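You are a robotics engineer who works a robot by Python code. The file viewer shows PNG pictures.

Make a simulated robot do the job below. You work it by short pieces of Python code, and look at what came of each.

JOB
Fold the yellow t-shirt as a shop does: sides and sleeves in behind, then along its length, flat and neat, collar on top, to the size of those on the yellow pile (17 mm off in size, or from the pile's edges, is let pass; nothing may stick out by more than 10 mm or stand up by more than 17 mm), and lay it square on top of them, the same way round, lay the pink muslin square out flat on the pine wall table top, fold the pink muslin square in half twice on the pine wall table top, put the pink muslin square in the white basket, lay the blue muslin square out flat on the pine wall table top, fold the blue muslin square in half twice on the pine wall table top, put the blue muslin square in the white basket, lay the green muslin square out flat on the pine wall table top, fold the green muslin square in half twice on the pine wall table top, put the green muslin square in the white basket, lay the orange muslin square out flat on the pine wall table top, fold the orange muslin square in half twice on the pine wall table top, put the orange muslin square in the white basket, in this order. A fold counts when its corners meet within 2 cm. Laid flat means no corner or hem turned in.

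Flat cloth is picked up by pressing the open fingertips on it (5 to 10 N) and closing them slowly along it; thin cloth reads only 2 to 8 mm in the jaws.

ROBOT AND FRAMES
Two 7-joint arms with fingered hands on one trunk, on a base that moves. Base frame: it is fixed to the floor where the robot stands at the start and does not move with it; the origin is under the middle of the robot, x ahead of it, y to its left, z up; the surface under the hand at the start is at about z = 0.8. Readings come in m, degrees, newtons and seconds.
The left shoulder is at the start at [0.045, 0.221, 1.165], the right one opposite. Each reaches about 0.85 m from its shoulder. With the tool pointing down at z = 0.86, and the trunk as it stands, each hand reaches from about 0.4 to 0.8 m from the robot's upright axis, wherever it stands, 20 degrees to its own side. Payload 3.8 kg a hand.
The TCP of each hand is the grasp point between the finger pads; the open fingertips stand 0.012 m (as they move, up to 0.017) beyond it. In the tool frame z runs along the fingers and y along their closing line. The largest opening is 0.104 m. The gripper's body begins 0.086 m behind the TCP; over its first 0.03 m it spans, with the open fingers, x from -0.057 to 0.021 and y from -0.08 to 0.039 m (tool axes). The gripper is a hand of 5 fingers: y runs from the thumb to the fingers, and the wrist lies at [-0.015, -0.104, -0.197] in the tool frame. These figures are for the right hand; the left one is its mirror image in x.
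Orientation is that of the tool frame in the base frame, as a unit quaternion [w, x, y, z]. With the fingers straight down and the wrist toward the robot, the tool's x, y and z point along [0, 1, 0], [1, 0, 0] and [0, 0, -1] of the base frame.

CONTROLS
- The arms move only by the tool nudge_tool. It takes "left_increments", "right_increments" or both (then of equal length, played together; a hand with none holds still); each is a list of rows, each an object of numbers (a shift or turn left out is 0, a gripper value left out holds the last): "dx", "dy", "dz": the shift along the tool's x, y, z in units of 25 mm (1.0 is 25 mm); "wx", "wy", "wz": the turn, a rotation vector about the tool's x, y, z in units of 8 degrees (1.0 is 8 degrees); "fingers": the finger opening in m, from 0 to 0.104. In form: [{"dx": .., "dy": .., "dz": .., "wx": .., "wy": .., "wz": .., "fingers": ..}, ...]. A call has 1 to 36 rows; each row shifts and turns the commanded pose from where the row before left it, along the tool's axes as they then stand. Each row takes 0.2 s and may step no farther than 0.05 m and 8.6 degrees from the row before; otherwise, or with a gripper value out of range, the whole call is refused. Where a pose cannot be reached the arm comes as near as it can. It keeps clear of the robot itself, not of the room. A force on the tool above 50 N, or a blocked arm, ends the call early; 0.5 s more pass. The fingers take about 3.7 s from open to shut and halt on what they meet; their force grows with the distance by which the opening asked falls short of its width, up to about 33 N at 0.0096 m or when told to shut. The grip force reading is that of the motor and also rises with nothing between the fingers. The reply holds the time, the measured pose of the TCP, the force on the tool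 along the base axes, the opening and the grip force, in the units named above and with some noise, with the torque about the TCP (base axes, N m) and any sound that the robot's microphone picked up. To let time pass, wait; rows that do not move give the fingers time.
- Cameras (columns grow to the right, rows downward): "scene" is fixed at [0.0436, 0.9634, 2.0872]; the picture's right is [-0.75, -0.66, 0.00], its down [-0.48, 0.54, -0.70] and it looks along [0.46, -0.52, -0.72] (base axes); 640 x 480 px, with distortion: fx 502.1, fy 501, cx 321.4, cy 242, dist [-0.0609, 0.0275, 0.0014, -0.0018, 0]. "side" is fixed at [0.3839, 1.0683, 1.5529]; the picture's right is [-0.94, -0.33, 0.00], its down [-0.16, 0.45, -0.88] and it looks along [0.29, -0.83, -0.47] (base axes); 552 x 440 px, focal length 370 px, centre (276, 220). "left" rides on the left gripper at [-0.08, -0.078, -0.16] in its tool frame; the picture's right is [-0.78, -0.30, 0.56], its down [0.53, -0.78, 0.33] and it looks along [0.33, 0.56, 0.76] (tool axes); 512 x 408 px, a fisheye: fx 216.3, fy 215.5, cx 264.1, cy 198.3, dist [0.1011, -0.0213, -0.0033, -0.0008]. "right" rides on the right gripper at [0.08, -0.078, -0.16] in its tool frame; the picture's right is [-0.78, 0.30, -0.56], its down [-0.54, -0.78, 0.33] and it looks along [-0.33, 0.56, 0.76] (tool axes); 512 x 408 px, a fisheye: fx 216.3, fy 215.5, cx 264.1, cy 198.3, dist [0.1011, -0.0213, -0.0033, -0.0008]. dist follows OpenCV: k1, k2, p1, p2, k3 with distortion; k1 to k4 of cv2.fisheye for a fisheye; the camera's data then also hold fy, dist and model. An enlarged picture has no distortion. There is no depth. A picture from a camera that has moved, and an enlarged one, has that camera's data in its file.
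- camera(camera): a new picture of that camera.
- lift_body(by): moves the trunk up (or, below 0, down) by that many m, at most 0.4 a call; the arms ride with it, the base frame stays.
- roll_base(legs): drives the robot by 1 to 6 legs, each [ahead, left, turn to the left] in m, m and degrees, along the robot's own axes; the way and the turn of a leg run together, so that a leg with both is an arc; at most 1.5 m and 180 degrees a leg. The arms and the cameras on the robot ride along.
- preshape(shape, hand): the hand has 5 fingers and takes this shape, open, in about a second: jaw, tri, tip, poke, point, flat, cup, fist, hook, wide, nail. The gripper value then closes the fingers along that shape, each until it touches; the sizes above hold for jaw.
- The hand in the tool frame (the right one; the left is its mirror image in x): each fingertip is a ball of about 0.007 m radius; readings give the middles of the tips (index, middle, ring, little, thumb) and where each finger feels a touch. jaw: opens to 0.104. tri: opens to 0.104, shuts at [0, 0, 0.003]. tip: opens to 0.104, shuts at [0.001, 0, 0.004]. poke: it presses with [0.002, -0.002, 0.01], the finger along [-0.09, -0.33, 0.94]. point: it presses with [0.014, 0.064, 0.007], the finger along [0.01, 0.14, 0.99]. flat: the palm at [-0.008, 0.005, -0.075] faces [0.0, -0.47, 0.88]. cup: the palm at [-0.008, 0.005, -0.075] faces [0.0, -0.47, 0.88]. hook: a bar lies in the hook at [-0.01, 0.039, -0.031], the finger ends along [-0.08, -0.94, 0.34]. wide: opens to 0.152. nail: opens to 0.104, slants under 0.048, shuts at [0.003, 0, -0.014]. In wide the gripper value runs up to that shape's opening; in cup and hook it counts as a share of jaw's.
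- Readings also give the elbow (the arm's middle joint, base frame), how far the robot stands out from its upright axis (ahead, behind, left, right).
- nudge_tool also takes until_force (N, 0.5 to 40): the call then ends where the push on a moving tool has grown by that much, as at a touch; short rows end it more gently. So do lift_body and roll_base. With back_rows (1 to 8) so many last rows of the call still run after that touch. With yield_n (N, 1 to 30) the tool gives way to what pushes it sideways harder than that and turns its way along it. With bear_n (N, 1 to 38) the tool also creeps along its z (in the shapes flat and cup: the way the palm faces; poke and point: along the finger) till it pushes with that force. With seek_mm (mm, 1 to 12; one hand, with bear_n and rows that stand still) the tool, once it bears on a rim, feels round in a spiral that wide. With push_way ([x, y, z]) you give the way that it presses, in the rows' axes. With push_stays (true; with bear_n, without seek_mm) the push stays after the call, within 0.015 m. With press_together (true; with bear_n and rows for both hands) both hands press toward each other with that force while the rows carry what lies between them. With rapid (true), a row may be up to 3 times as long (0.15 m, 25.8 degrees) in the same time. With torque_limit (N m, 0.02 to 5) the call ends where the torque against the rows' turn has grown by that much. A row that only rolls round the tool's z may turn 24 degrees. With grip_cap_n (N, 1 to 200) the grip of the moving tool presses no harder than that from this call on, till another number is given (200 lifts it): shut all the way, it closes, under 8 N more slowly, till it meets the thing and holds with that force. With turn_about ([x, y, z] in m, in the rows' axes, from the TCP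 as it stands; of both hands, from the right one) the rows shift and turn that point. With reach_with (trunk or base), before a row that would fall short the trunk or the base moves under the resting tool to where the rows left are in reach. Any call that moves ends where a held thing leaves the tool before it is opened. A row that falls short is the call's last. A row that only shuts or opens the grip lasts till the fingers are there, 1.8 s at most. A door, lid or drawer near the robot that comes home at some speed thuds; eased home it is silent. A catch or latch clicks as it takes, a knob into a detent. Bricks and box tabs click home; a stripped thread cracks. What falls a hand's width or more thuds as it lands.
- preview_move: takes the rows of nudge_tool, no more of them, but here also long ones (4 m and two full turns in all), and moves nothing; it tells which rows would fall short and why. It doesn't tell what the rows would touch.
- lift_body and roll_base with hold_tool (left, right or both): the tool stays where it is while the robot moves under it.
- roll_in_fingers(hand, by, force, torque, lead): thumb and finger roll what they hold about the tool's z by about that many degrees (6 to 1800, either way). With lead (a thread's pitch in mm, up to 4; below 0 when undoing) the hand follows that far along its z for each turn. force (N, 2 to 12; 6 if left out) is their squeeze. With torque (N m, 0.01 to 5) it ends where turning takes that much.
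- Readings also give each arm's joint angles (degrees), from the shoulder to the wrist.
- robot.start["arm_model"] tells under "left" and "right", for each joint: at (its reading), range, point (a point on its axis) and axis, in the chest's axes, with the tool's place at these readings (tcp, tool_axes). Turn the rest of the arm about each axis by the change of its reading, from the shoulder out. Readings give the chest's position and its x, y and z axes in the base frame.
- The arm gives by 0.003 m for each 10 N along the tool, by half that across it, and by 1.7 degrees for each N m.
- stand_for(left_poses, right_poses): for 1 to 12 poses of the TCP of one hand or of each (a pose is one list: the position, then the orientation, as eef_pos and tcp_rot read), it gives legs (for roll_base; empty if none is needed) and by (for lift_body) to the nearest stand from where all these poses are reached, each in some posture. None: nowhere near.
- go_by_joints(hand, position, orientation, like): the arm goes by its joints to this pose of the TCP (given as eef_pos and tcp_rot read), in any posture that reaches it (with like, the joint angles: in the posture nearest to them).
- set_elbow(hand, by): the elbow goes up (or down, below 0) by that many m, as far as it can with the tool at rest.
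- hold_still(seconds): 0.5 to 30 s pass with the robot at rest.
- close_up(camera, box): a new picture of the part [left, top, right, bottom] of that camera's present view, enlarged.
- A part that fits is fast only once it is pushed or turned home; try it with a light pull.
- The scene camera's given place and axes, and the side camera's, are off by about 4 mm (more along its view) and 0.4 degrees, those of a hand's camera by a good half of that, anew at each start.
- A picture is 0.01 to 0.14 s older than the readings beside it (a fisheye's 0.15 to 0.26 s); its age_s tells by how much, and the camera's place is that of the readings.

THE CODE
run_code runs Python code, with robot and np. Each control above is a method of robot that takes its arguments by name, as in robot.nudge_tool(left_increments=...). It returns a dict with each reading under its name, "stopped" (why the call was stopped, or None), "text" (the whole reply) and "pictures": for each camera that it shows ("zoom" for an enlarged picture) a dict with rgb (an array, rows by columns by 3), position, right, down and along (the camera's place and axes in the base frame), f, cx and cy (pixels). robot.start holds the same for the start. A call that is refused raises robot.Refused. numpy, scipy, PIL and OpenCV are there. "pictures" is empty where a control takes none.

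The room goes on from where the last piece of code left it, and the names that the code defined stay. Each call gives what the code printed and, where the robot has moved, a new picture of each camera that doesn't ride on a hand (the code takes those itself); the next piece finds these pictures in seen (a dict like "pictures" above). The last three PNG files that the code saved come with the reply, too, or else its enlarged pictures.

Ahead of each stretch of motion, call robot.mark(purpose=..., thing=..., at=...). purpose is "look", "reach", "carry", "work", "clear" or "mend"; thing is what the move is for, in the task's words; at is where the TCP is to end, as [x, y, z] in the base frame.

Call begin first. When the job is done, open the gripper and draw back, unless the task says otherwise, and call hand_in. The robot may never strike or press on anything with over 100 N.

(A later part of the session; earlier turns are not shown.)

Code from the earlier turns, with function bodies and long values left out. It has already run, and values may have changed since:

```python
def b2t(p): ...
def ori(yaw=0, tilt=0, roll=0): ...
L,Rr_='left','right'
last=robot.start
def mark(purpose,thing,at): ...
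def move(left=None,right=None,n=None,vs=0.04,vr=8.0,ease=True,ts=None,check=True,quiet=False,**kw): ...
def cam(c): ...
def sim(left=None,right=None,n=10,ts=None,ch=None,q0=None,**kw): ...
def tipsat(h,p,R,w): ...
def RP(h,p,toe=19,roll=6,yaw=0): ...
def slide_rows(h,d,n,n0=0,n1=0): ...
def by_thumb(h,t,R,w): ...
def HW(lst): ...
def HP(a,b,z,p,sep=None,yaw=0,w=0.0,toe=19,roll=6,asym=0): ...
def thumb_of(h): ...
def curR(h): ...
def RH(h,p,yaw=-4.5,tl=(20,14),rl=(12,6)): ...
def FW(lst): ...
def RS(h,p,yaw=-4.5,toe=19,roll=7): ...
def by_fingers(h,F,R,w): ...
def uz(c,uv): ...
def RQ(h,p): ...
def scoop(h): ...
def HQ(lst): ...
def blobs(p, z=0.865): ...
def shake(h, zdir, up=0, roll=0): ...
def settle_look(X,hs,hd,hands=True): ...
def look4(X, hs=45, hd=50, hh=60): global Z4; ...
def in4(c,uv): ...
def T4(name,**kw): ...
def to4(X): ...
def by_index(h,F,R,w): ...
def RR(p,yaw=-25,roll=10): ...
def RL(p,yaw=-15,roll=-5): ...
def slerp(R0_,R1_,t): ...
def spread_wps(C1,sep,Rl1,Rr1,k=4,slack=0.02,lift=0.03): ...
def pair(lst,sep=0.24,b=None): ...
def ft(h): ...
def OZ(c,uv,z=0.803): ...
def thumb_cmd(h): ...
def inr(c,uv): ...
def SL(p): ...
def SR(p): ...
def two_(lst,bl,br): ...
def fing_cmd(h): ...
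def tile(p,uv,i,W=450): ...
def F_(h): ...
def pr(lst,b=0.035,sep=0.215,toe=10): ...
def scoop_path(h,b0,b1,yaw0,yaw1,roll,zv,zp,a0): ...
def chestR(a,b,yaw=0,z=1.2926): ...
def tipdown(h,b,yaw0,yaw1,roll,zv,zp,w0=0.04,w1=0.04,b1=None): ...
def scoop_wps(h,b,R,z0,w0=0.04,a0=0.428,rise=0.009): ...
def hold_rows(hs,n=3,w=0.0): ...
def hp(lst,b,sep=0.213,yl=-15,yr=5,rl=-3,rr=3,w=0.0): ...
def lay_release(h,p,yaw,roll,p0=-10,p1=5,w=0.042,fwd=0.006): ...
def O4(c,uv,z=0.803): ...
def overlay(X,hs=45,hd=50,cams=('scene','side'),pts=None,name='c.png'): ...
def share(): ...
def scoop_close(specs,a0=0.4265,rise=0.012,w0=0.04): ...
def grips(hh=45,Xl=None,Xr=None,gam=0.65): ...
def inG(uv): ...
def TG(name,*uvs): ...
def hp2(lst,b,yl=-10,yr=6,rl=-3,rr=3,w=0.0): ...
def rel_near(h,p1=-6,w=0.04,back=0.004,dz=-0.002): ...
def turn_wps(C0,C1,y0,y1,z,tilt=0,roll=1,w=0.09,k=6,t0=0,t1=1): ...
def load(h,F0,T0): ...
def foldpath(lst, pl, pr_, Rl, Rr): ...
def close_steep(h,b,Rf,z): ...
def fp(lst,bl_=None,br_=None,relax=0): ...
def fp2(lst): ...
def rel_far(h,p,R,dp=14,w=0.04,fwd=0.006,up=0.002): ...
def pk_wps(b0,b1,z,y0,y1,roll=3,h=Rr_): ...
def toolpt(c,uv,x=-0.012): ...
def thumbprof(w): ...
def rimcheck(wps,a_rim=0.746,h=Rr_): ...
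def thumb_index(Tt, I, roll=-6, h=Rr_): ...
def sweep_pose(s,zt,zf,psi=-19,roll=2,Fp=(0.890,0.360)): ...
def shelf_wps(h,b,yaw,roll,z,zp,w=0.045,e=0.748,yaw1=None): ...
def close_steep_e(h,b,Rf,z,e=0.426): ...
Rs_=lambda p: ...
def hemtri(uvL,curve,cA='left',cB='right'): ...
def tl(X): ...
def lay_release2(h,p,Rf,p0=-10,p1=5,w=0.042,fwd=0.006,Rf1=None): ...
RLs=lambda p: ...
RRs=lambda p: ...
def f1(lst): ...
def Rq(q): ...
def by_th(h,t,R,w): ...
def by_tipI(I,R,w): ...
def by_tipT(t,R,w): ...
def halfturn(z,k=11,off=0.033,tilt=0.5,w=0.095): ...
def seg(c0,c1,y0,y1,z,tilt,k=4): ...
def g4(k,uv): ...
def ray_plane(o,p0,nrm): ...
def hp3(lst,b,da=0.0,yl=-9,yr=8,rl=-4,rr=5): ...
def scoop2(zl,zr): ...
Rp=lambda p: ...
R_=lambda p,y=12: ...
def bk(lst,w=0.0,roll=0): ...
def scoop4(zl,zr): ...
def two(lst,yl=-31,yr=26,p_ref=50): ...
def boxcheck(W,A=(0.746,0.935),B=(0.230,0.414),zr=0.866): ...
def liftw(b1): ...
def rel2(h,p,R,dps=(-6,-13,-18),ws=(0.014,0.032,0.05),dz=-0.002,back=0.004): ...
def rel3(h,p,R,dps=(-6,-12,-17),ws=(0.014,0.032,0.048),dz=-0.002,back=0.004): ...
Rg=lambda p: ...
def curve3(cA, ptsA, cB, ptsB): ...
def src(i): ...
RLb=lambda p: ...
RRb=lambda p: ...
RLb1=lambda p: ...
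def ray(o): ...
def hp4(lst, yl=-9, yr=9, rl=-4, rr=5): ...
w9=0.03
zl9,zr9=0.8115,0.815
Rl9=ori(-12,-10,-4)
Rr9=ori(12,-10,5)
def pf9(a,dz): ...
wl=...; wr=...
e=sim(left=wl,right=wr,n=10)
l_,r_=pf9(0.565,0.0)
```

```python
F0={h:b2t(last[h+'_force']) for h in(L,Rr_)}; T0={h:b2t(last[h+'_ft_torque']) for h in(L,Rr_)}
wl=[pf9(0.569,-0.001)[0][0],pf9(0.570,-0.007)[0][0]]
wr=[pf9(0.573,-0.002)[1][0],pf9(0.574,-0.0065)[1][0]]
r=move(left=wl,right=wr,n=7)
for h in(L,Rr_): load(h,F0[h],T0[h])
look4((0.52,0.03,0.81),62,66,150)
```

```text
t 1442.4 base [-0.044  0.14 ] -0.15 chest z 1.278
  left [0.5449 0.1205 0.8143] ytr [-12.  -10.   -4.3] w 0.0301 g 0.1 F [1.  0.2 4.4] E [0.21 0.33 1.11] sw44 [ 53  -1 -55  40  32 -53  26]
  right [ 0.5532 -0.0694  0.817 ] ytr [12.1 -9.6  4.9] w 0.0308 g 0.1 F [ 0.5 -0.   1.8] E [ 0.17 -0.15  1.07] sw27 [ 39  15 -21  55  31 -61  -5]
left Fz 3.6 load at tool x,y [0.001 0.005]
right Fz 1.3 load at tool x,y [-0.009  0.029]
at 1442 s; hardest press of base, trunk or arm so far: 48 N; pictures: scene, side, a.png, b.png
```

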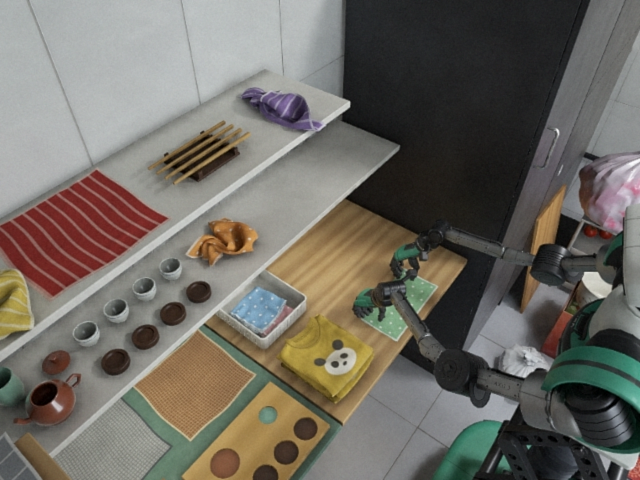

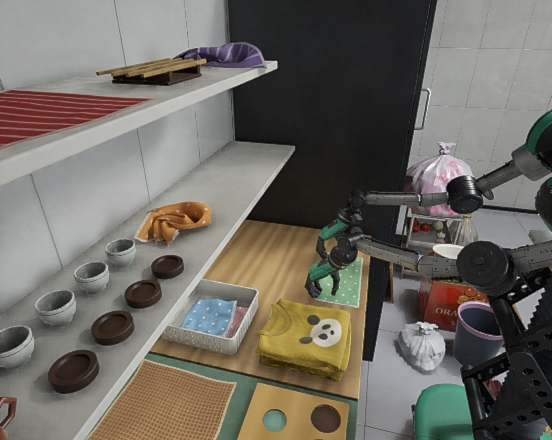

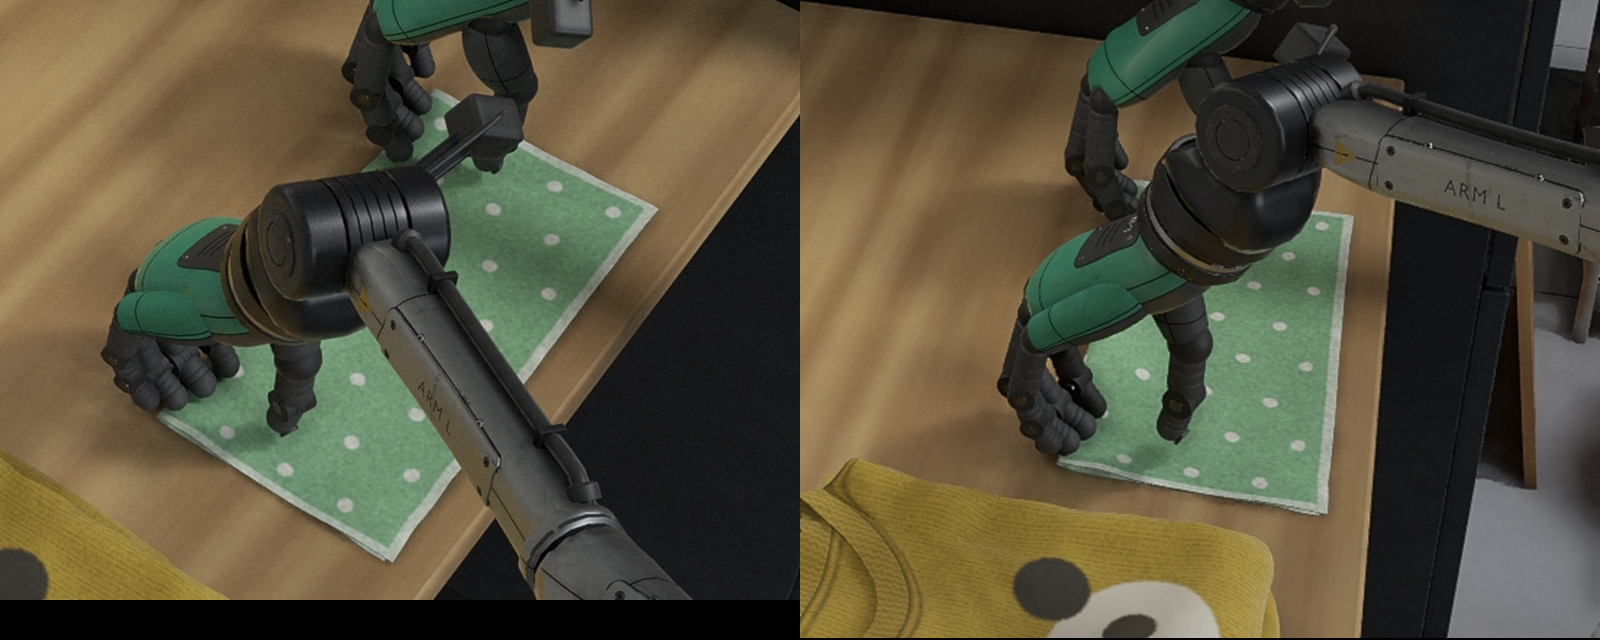

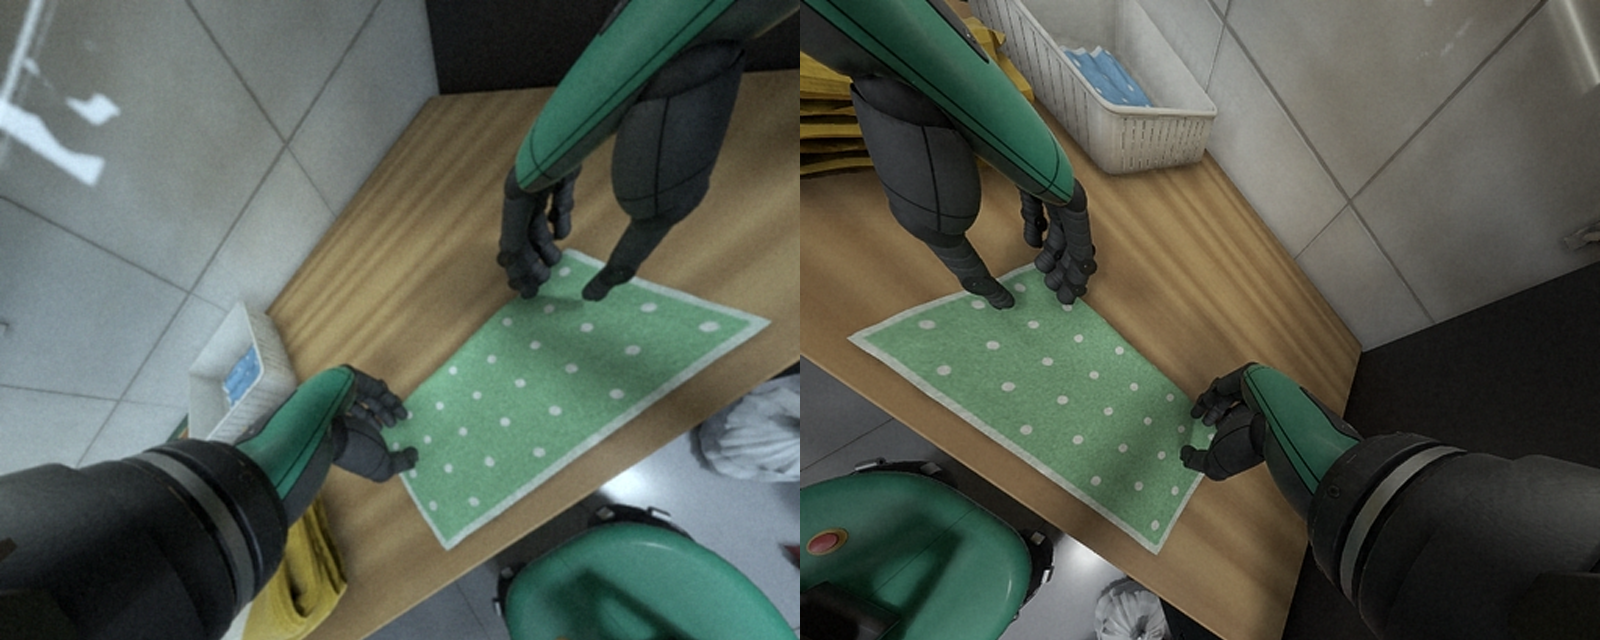

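```python
TL_=T4('TL',scene=(395,560),side=(1327,513)); TR_=T4('TR',scene=(658,210),side=(1354,216)); T4('foldL',scene=(158,416),side=(1057,463))
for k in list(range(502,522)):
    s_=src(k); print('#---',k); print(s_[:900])
```

```text
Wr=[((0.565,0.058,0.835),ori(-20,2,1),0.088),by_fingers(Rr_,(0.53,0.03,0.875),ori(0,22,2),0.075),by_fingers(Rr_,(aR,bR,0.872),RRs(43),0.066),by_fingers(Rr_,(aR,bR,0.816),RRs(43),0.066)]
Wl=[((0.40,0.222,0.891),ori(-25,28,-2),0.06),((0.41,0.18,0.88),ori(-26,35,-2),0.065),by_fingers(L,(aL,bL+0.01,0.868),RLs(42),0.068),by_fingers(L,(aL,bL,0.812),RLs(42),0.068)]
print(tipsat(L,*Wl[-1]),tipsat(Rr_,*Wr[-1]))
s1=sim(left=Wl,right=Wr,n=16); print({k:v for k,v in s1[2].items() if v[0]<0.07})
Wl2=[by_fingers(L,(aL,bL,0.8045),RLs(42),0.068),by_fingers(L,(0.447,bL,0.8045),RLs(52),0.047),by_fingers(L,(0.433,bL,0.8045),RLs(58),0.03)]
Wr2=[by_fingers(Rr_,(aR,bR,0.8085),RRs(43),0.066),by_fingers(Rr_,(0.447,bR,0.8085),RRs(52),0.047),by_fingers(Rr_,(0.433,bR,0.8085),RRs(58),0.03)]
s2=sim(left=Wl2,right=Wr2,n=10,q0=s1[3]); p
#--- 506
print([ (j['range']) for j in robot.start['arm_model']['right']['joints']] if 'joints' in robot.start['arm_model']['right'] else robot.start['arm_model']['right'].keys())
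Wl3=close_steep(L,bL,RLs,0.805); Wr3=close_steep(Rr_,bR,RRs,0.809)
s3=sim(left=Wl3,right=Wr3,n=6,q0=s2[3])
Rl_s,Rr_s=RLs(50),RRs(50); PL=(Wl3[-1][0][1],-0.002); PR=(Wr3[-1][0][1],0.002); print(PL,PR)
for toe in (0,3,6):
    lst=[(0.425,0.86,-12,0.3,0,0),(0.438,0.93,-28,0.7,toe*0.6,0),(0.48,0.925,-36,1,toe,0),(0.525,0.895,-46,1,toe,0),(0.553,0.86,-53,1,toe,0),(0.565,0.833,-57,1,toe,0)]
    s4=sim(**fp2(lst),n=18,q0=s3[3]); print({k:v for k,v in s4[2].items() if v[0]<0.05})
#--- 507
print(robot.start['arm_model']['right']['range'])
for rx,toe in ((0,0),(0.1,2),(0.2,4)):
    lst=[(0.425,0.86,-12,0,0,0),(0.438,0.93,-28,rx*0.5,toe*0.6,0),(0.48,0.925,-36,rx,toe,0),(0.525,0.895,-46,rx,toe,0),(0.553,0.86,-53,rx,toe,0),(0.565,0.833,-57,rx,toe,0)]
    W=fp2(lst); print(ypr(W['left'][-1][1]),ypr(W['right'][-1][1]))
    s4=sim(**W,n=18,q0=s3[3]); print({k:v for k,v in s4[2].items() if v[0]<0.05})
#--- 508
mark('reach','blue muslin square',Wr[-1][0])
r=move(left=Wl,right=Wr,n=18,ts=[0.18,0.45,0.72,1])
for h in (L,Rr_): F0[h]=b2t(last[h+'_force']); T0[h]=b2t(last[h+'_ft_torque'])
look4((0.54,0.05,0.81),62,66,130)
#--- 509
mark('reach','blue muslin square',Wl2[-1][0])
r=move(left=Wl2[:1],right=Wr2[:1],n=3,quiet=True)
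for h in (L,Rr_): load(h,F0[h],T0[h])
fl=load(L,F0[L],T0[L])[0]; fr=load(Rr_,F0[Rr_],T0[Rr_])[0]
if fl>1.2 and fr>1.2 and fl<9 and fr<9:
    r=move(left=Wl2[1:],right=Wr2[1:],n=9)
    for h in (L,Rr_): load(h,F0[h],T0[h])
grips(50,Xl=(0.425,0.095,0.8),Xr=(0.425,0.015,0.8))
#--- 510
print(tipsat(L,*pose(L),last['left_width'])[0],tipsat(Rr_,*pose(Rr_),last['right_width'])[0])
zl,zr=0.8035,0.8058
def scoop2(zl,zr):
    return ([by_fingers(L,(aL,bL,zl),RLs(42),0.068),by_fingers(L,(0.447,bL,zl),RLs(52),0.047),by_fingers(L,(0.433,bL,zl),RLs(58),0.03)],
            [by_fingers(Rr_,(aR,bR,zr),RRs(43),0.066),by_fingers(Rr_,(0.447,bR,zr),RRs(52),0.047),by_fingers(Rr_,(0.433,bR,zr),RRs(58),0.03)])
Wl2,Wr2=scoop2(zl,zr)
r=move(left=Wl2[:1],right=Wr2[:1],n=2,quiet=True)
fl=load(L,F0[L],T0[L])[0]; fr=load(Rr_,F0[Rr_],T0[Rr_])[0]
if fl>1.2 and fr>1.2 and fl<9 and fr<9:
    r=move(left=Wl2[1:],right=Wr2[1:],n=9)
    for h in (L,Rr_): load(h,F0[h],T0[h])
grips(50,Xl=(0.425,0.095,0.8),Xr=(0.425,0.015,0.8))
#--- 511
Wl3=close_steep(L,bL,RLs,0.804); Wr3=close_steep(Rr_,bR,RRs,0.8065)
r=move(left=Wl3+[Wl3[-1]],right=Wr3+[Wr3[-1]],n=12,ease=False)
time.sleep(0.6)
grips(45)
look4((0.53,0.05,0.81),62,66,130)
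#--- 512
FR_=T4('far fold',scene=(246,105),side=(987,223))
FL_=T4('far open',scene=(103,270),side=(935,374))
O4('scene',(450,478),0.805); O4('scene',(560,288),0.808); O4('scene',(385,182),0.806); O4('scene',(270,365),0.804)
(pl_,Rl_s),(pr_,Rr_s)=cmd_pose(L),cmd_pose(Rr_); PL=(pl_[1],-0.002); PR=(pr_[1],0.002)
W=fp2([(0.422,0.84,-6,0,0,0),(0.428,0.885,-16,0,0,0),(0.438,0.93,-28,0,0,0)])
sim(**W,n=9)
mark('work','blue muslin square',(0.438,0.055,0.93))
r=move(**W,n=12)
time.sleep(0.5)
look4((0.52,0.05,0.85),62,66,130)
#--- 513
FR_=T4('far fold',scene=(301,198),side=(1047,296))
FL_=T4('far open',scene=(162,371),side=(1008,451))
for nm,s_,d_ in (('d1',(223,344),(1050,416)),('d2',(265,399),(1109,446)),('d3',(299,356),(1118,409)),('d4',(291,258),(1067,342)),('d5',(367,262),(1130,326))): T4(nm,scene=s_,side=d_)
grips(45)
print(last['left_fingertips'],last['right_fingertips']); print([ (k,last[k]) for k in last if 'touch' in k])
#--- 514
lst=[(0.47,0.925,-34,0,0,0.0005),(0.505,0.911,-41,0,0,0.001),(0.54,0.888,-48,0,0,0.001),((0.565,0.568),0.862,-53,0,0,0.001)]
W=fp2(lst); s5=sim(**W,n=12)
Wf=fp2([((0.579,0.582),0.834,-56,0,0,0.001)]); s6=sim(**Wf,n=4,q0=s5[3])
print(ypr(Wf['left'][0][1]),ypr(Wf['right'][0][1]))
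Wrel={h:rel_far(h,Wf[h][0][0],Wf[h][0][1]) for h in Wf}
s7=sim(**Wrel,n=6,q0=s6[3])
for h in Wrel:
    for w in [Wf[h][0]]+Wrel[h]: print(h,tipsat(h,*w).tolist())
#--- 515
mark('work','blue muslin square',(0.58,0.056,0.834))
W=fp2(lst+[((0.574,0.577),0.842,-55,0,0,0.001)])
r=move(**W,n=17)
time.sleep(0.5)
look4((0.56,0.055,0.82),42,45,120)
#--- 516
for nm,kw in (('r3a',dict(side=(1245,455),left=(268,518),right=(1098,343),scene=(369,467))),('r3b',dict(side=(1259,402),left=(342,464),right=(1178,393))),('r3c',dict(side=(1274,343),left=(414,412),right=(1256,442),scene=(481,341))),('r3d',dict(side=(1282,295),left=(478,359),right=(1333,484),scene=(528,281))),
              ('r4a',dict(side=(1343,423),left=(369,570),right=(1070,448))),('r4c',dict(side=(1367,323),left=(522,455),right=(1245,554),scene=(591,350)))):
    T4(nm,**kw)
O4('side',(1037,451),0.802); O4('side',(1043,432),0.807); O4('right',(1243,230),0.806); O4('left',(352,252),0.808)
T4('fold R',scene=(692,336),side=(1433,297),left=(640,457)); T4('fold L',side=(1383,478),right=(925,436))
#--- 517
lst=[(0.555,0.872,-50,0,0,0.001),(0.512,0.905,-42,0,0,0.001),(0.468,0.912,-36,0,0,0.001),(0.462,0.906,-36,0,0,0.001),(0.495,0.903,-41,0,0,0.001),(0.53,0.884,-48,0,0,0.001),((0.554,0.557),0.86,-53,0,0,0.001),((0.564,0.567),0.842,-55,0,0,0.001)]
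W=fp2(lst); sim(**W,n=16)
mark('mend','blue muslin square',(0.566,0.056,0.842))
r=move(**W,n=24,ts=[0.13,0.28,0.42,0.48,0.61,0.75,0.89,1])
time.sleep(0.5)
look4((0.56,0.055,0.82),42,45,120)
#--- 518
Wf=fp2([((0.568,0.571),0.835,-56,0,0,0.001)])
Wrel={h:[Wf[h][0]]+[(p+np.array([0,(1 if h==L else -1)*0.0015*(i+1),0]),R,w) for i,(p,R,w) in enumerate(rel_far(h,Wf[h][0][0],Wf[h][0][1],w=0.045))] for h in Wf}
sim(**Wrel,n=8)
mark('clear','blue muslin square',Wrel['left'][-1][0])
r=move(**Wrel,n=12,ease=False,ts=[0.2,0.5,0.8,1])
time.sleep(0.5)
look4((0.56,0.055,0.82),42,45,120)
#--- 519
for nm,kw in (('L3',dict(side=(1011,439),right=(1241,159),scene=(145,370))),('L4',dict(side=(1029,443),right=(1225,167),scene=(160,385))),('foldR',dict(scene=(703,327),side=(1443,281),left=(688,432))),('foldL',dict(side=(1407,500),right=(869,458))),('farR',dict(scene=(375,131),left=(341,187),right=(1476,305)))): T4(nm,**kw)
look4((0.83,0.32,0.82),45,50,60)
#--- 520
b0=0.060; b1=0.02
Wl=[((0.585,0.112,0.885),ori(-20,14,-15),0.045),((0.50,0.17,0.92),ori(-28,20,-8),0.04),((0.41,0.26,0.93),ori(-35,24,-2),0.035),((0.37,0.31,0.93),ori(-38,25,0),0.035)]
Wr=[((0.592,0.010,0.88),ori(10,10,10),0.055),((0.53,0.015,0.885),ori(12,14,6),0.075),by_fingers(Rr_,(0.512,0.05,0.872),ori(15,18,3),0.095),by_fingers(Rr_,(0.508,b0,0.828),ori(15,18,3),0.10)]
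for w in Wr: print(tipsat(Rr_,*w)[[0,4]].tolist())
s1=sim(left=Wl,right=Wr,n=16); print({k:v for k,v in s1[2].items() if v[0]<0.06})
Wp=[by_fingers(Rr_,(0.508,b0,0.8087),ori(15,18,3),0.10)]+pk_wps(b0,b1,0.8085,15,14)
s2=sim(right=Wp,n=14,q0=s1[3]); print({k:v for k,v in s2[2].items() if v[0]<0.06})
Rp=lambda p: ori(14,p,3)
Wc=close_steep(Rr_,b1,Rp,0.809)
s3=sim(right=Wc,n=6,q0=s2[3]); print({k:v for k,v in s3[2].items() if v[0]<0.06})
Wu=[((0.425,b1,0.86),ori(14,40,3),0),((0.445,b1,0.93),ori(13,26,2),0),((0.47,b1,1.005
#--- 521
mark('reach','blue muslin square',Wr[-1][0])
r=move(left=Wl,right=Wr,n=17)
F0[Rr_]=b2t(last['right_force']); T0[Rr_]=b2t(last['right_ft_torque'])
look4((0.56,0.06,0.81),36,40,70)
at 1442 s; hardest press of base, trunk or arm so far: 48 N; pictures: none, as the robot has not moved
```

```python
TL_=T4('TL',scene=(395,560),side=(1327,513)); TR_=T4('TR',scene=(658,210),side=(1354,216)); T4('foldL',scene=(158,416),side=(1057,463))
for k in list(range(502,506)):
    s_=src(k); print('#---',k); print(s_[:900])
print(robot.start['arm_model']['right']['range'],robot.start['arm_model']['left']['range'])
```

```text
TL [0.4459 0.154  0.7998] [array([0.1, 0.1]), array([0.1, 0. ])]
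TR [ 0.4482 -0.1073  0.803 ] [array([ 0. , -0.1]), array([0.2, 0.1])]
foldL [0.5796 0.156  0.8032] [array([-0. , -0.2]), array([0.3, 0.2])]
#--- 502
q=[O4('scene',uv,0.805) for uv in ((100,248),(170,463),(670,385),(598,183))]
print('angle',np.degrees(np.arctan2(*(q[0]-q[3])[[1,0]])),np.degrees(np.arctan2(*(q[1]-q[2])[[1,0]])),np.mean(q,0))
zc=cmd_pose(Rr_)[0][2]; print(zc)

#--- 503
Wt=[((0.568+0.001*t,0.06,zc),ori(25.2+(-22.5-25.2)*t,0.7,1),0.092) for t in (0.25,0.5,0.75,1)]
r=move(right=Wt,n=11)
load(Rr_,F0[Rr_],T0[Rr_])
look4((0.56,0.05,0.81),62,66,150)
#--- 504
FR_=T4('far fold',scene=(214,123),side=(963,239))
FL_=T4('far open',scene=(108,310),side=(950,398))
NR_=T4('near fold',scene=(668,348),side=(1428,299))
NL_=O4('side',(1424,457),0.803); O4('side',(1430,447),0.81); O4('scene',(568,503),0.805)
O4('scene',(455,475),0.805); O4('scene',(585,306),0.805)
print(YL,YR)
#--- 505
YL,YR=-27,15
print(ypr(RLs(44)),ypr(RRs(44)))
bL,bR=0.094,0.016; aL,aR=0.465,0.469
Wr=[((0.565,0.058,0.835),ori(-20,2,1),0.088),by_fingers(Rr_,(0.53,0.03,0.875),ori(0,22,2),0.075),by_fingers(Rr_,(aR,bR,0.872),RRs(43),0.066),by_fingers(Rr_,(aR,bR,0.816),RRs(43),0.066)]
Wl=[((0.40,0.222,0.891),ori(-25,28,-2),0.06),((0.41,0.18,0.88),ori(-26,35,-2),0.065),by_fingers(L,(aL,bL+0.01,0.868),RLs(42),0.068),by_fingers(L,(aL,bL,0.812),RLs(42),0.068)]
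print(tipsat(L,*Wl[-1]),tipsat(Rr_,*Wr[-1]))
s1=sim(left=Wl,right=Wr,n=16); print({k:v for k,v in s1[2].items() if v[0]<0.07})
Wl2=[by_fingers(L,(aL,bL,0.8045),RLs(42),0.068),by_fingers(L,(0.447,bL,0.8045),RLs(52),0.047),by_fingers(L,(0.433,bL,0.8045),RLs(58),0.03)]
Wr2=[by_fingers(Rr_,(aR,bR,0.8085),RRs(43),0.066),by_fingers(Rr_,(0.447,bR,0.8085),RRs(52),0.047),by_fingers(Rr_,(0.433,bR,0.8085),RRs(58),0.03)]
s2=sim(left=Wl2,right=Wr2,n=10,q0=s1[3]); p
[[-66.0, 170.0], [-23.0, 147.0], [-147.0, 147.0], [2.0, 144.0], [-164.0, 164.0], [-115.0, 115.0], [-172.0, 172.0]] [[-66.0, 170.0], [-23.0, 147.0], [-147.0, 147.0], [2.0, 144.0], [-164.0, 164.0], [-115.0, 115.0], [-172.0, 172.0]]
at 1442 s; hardest press of base, trunk or arm so far: 48 N; pictures: none, as the robot has not moved
```

```python
C0=(0.5145,0.025)
Wl=[((0.54,0.128,0.852),ori(-12,-6,-4),0.035),((0.46,0.19,0.885),ori(-18,15,-3),0.05),((0.40,0.225,0.89),ori(-25,28,-2),0.06)]
Wr=[((0.548,-0.066,0.850),ori(16,-7,4),0.04),((0.528,-0.02,0.855),ori(42,-2,2),0.068),((C0[0],C0[1],0.828),ori(70,0.7,1),0.09)]
s1=sim(left=Wl,right=Wr,n=14); print({k:v for k,v in s1[2].items() if v[0]<0.06})
if s1[1][0]>0.006:
    mark('reach','green muslin square',(C0[0],C0[1],0.812))
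    r=move(left=Wl,right=Wr,n=14,quiet=True)
    F0[Rr_]=b2t(last['right_force']); T0[Rr_]=b2t(last['right_ft_torque'])
    r=move(right=[((C0[0],C0[1],0.8085),ori(70,0.7,1),0.09)],n=4)
    load(Rr_,F0[Rr_],T0[Rr_])
    look4((0.515,0.03,0.81),62,66,150)
```

```text
err {'left': 0, 'right': 0} arm-arm (0.035, 'cam', 'cam', 0) {}
   left [  9.  48. -47. 117. -11. -31.  57.] sw57 E [0.02 0.56 1.07]
   right [ 41.  13. -27.  53.  61. -69. -65.] sw30 E [ 0.17 -0.14  1.07]
{('left', 'table'): (0.048, 'knuck', 0), ('left', 'pile'): (0.043, 'knuck', 10), ('right', 'table'): (0.053, 'knuck', 13)}
t 1446.9 base [-0.044  0.14 ] -0.15 chest z 1.278
  left [0.3993 0.2263 0.8909] ytr [-25.4  27.8  -1.9] w 0.0592 g 0.0 F [-0.6 -0.1  0.7] E [0.02 0.56 1.07] sw58 [ 11  49 -48 117 -11 -31  58]
  right [0.5149 0.0254 0.8113] ytr [69.7  0.8  1.1] w 0.0889 g 0.1 F [-0.  -0.3  4.4] E [ 0.18 -0.13  1.07] sw28 [ 41  12 -26  49  61 -67 -68]
right Fz 3.7 load at tool x,y [-0.001 -0.025]
at 1447 s; hardest press of base, trunk or arm so far: 48 N; pictures: scene, side, a.png, b.png
```

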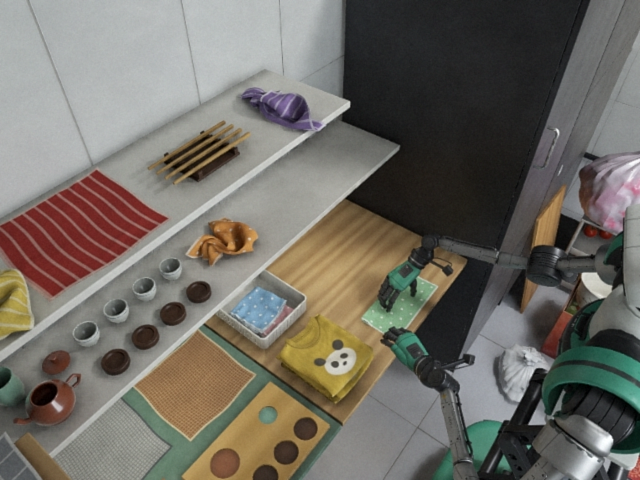

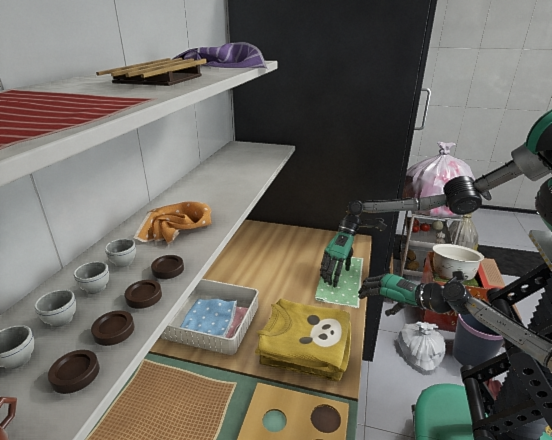

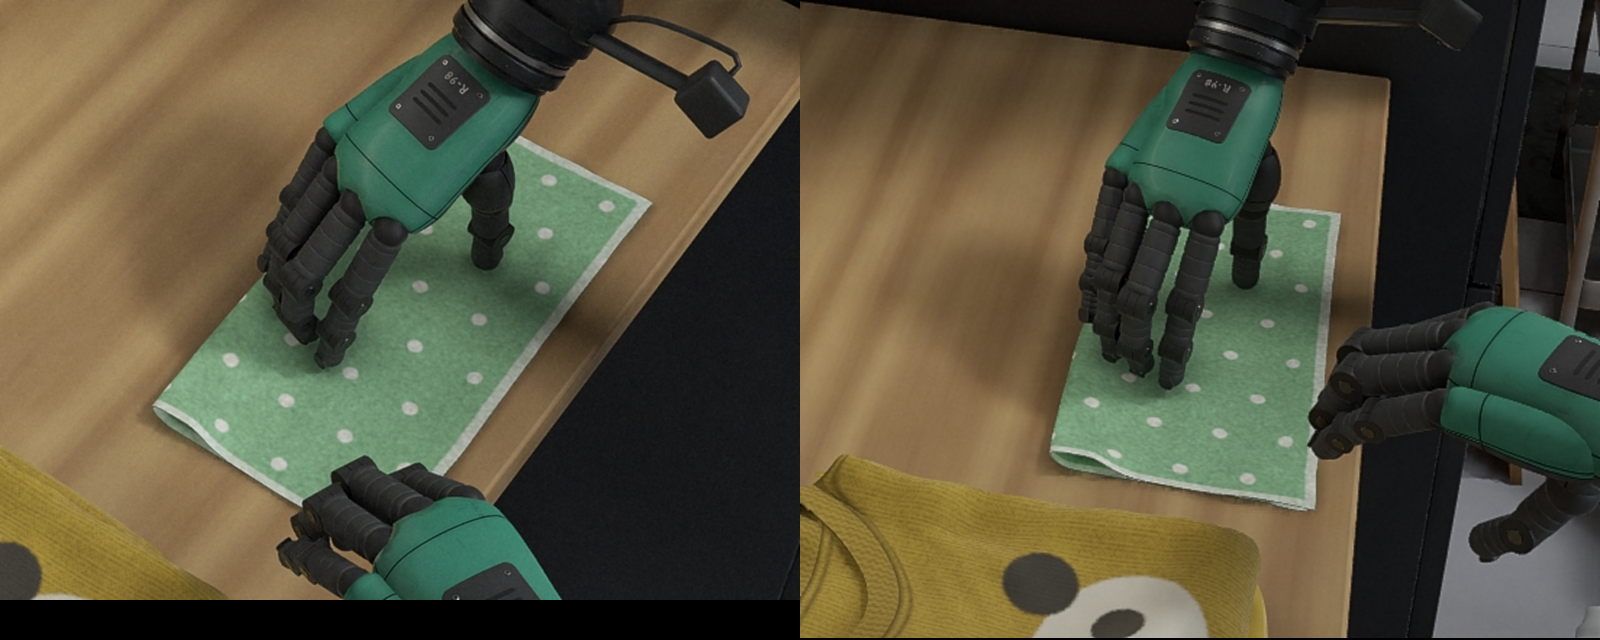

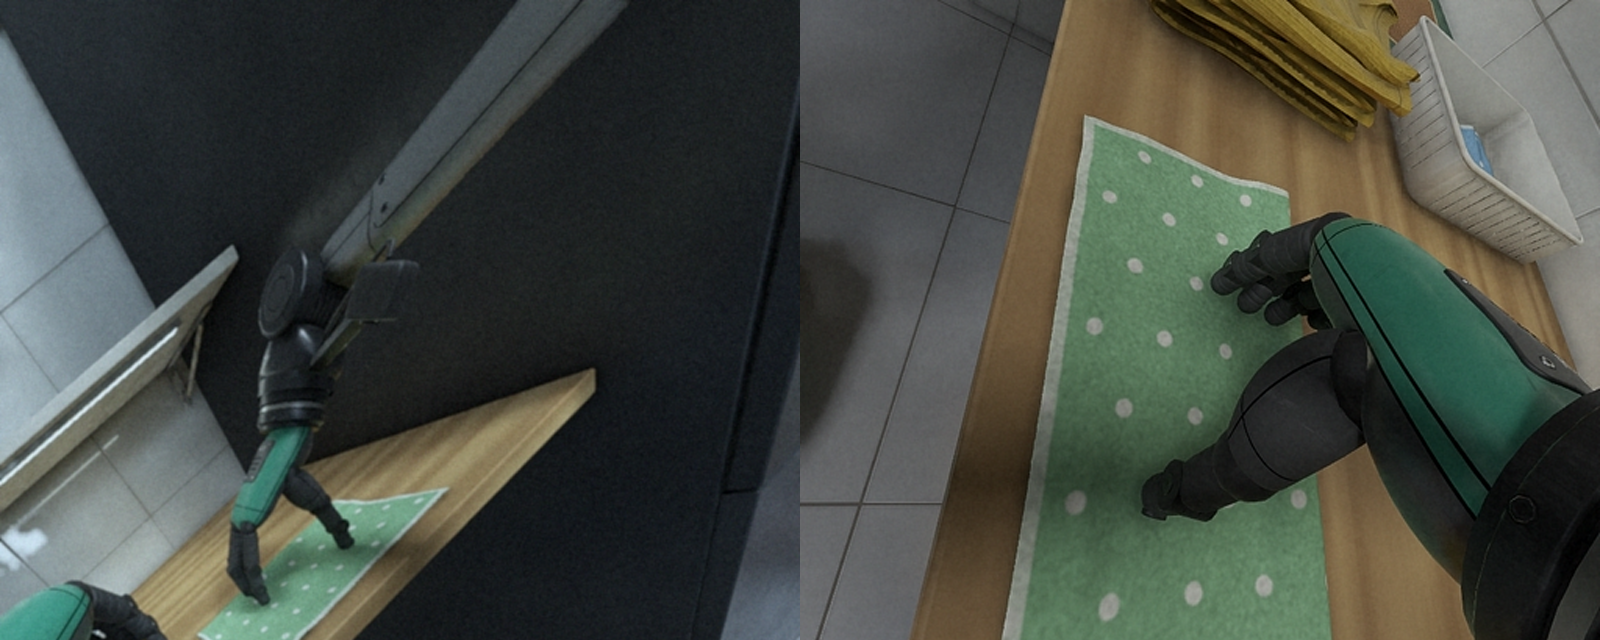

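```python
r=move(right=[((C0[0],C0[1],0.8078),ori(70,0.1,1),0.09)],n=2,quiet=True)
fz,yy=load(Rr_,F0[Rr_],T0[Rr_])
C1=(0.570,0.055)
if 4<fz<12 and abs(yy)<0.03:
    mark('work','green muslin square',(C1[0],C1[1],0.81))
    r=move(right=turn_wps(C0,C1,70,-23,0.8078,tilt=0.2,k=8),n=22)
    load(Rr_,F0[Rr_],T0[Rr_])
look4((0.56,0.05,0.81),62,66,150)
```

```text
right Fz 5.8 load at tool x,y [-0.014  0.033]
at 1448 s; hardest press of base, trunk or arm so far: 48 N; pictures: scene, side, a.png, b.png
```

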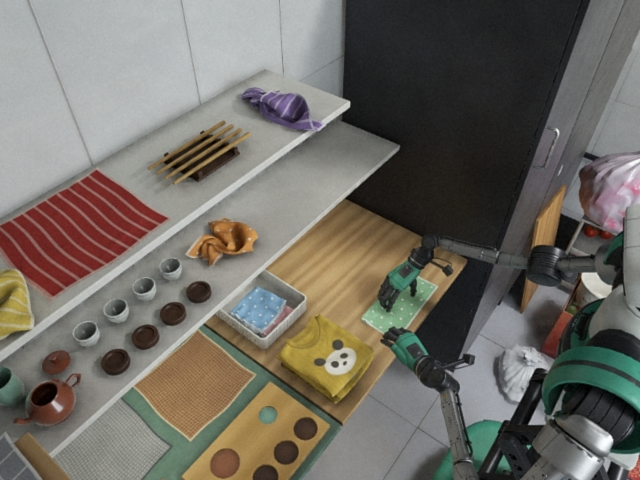

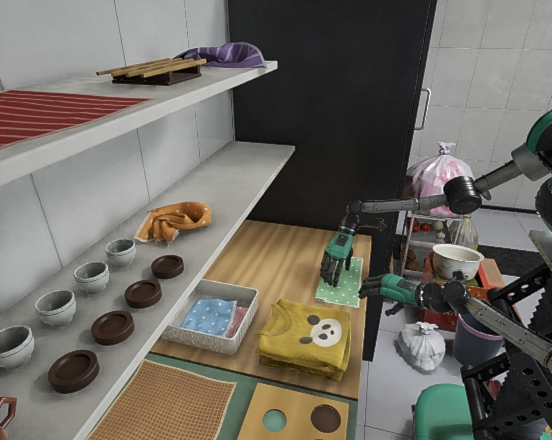

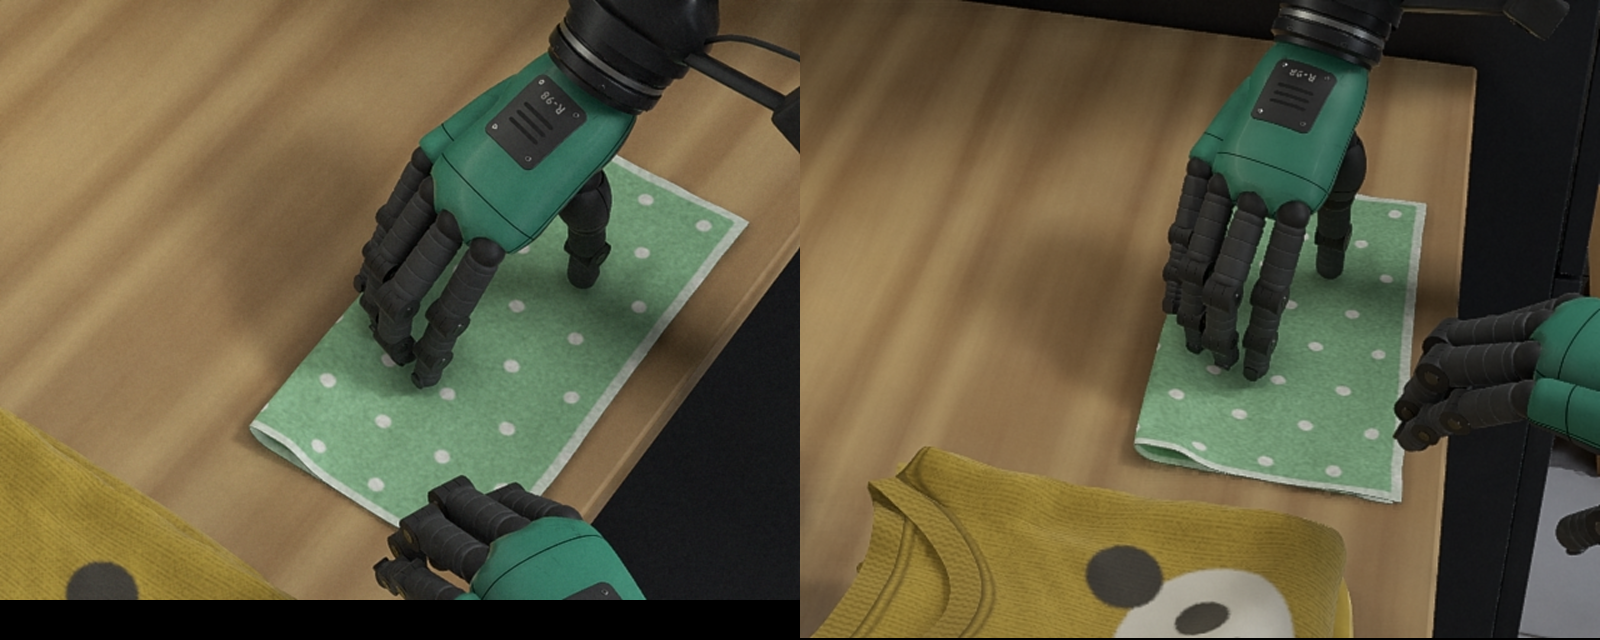

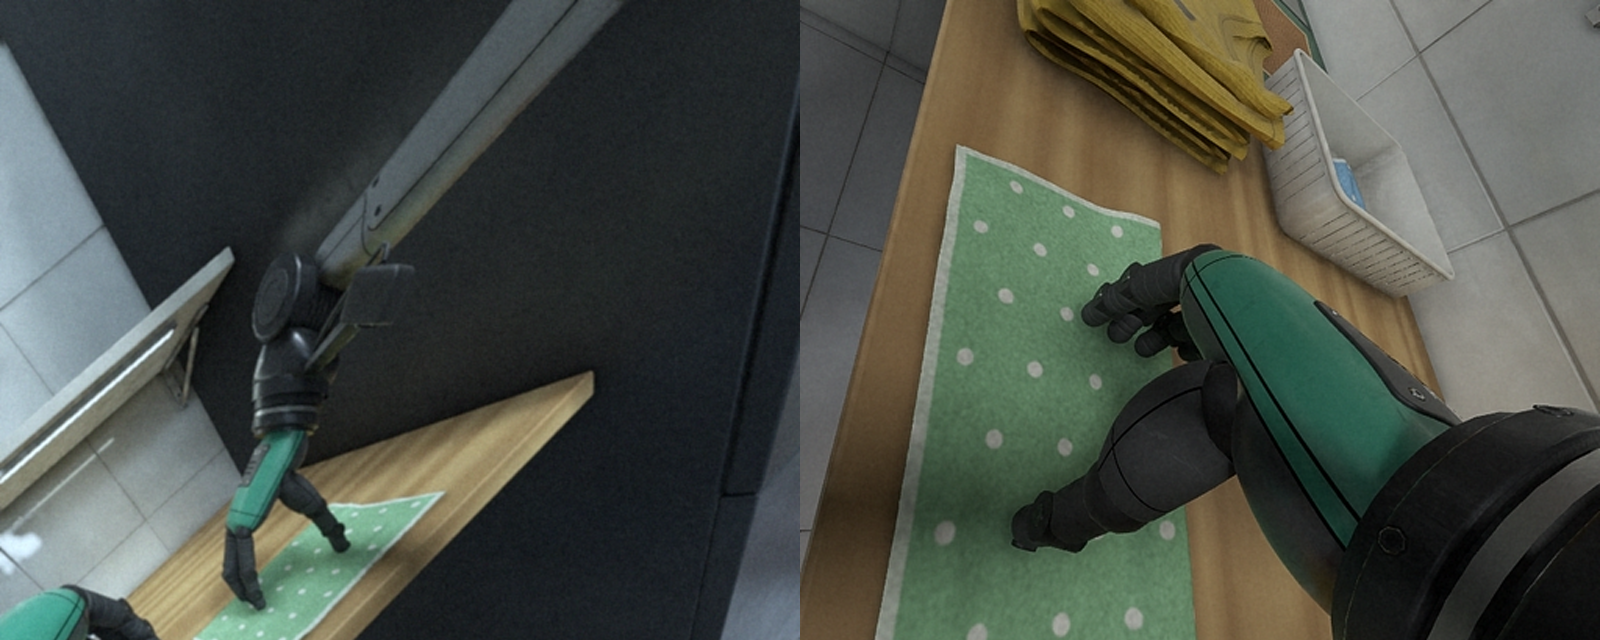

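```python
mark('work','green muslin square',(C1[0],C1[1],0.81))
Wt=turn_wps(C0,C1,70,-23,0.8074,tilt=0.5,k=8)
r=move(right=[((C0[0],C0[1],0.8074),ori(70,0.5,1),0.09)]+Wt[:4],n=13,ts=[0.1,0.325,0.55,0.775,1])
load(Rr_,F0[Rr_],T0[Rr_])
look4((0.56,0.05,0.81),62,66,150)
```

```text
t 1450.9 base [-0.044  0.14 ] -0.15 chest z 1.278
  left [0.3989 0.2263 0.8914] ytr [-25.4  27.8  -1.9] w 0.0592 g 0.0 F [-0.7 -0.   0.8] E [0.02 0.56 1.07] sw58 [ 11  49 -48 117 -11 -31  58]
  right [0.5687 0.0552 0.8125] ytr [24.   0.7  0.3] w 0.0819 g 0.7 F [-1.3 -0.   9.5] E [ 0.17 -0.1   1.06] sw22 [ 38   5 -27  54  24 -49  -8]
right Fz 8.8 load at tool x,y [-0.008  0.032]
at 1451 s; hardest press of base, trunk or arm so far: 48 N; pictures: scene, side, a.png, b.png
```

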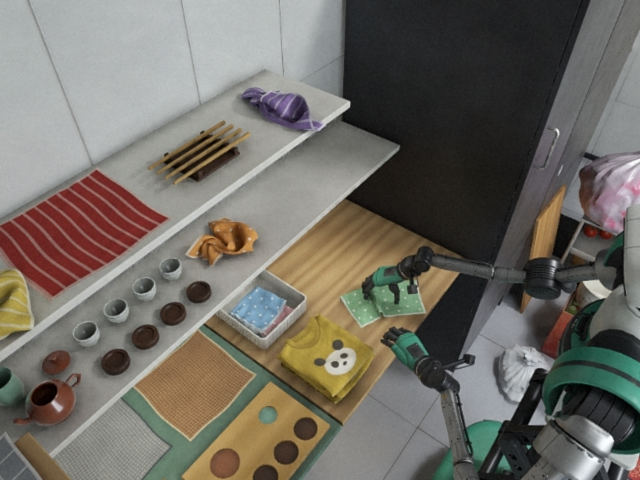

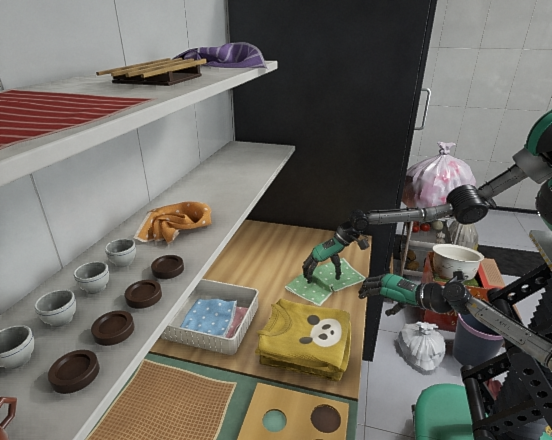

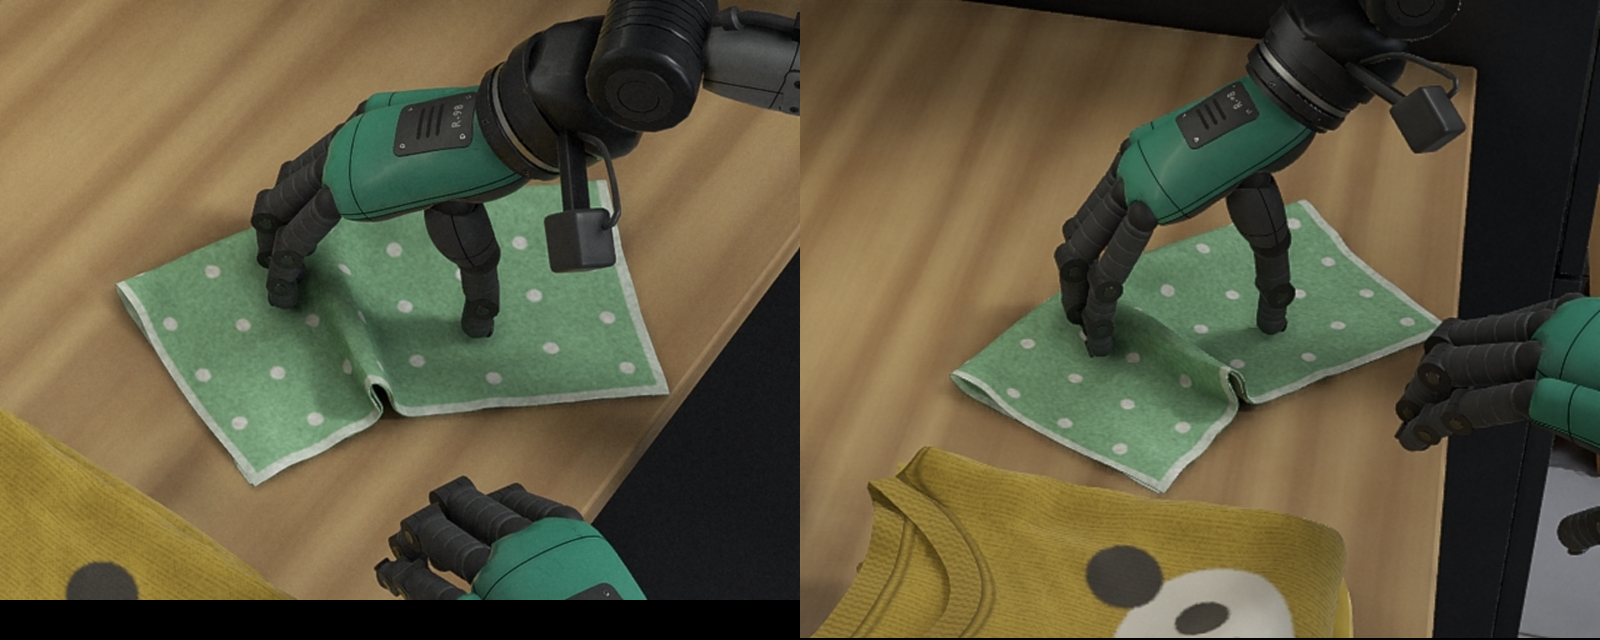

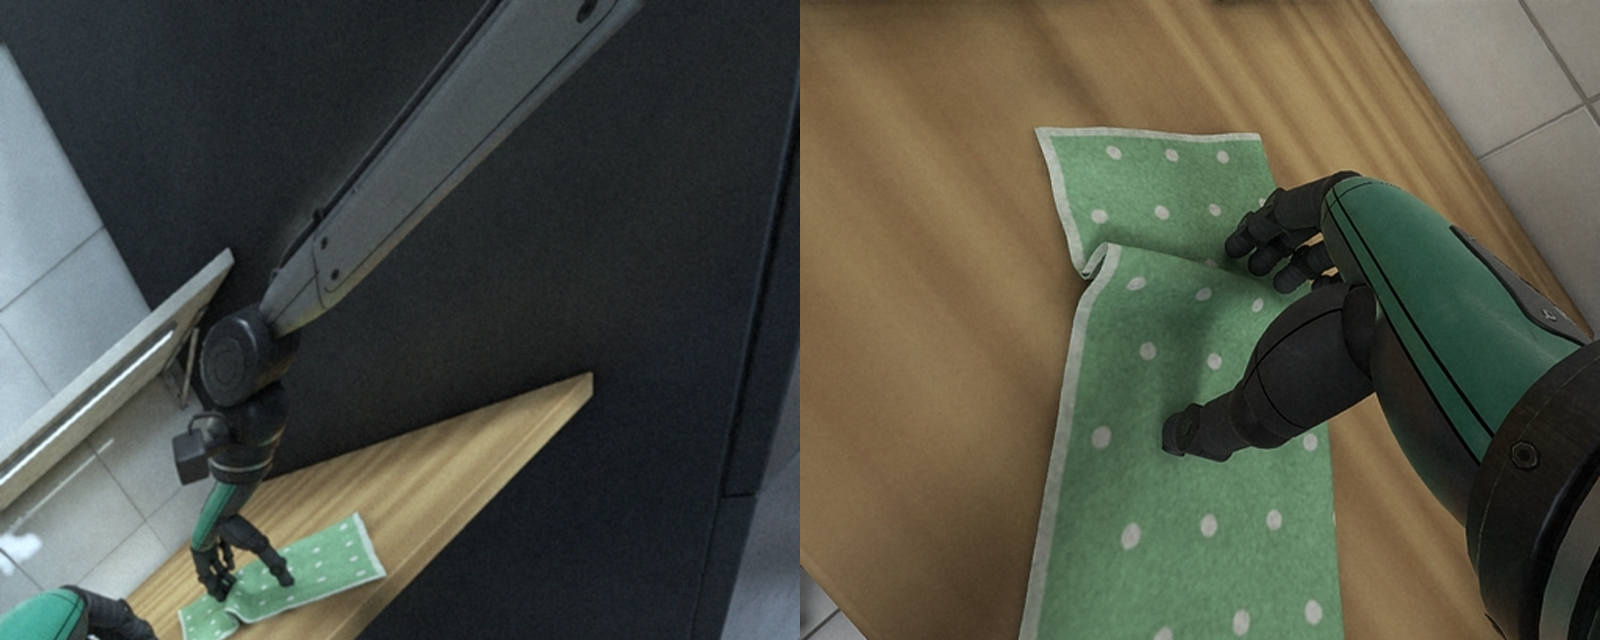

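```python
Wt=[((0.570+0.002*t,0.055,0.8080),ori(23.5+(-23-23.5)*t,0.8,1),w__) for t,w__ in ((0.25,0.098),(0.5,0.102),(0.75,0.103),(1,0.103))]
r=move(right=Wt,n=12)
load(Rr_,F0[Rr_],T0[Rr_])
look4((0.56,0.05,0.81),62,66,150)
```

```text
t 1453.9 base [-0.044  0.14 ] -0.15 chest z 1.278
  left [0.3994 0.2266 0.8912] ytr [-25.4  27.8  -1.9] w 0.0592 g 0.0 F [-0.5  0.1  0.9] E [0.03 0.56 1.07] sw58 [ 11  49 -48 117 -10 -31  58]
  right [0.5733 0.055  0.8125] ytr [-22.7   1.1   0.8] w 0.0983 g 0.1 F [1.5 1.2 8.5] E [ 0.17 -0.06  1.06] sw23 [ 41  -1 -35  50 -11 -62  60]
right Fz 7.8 load at tool x,y [-0.006  0.051]
at 1454 s; hardest press of base, trunk or arm so far: 48 N; pictures: scene, side, a.png, b.png
```

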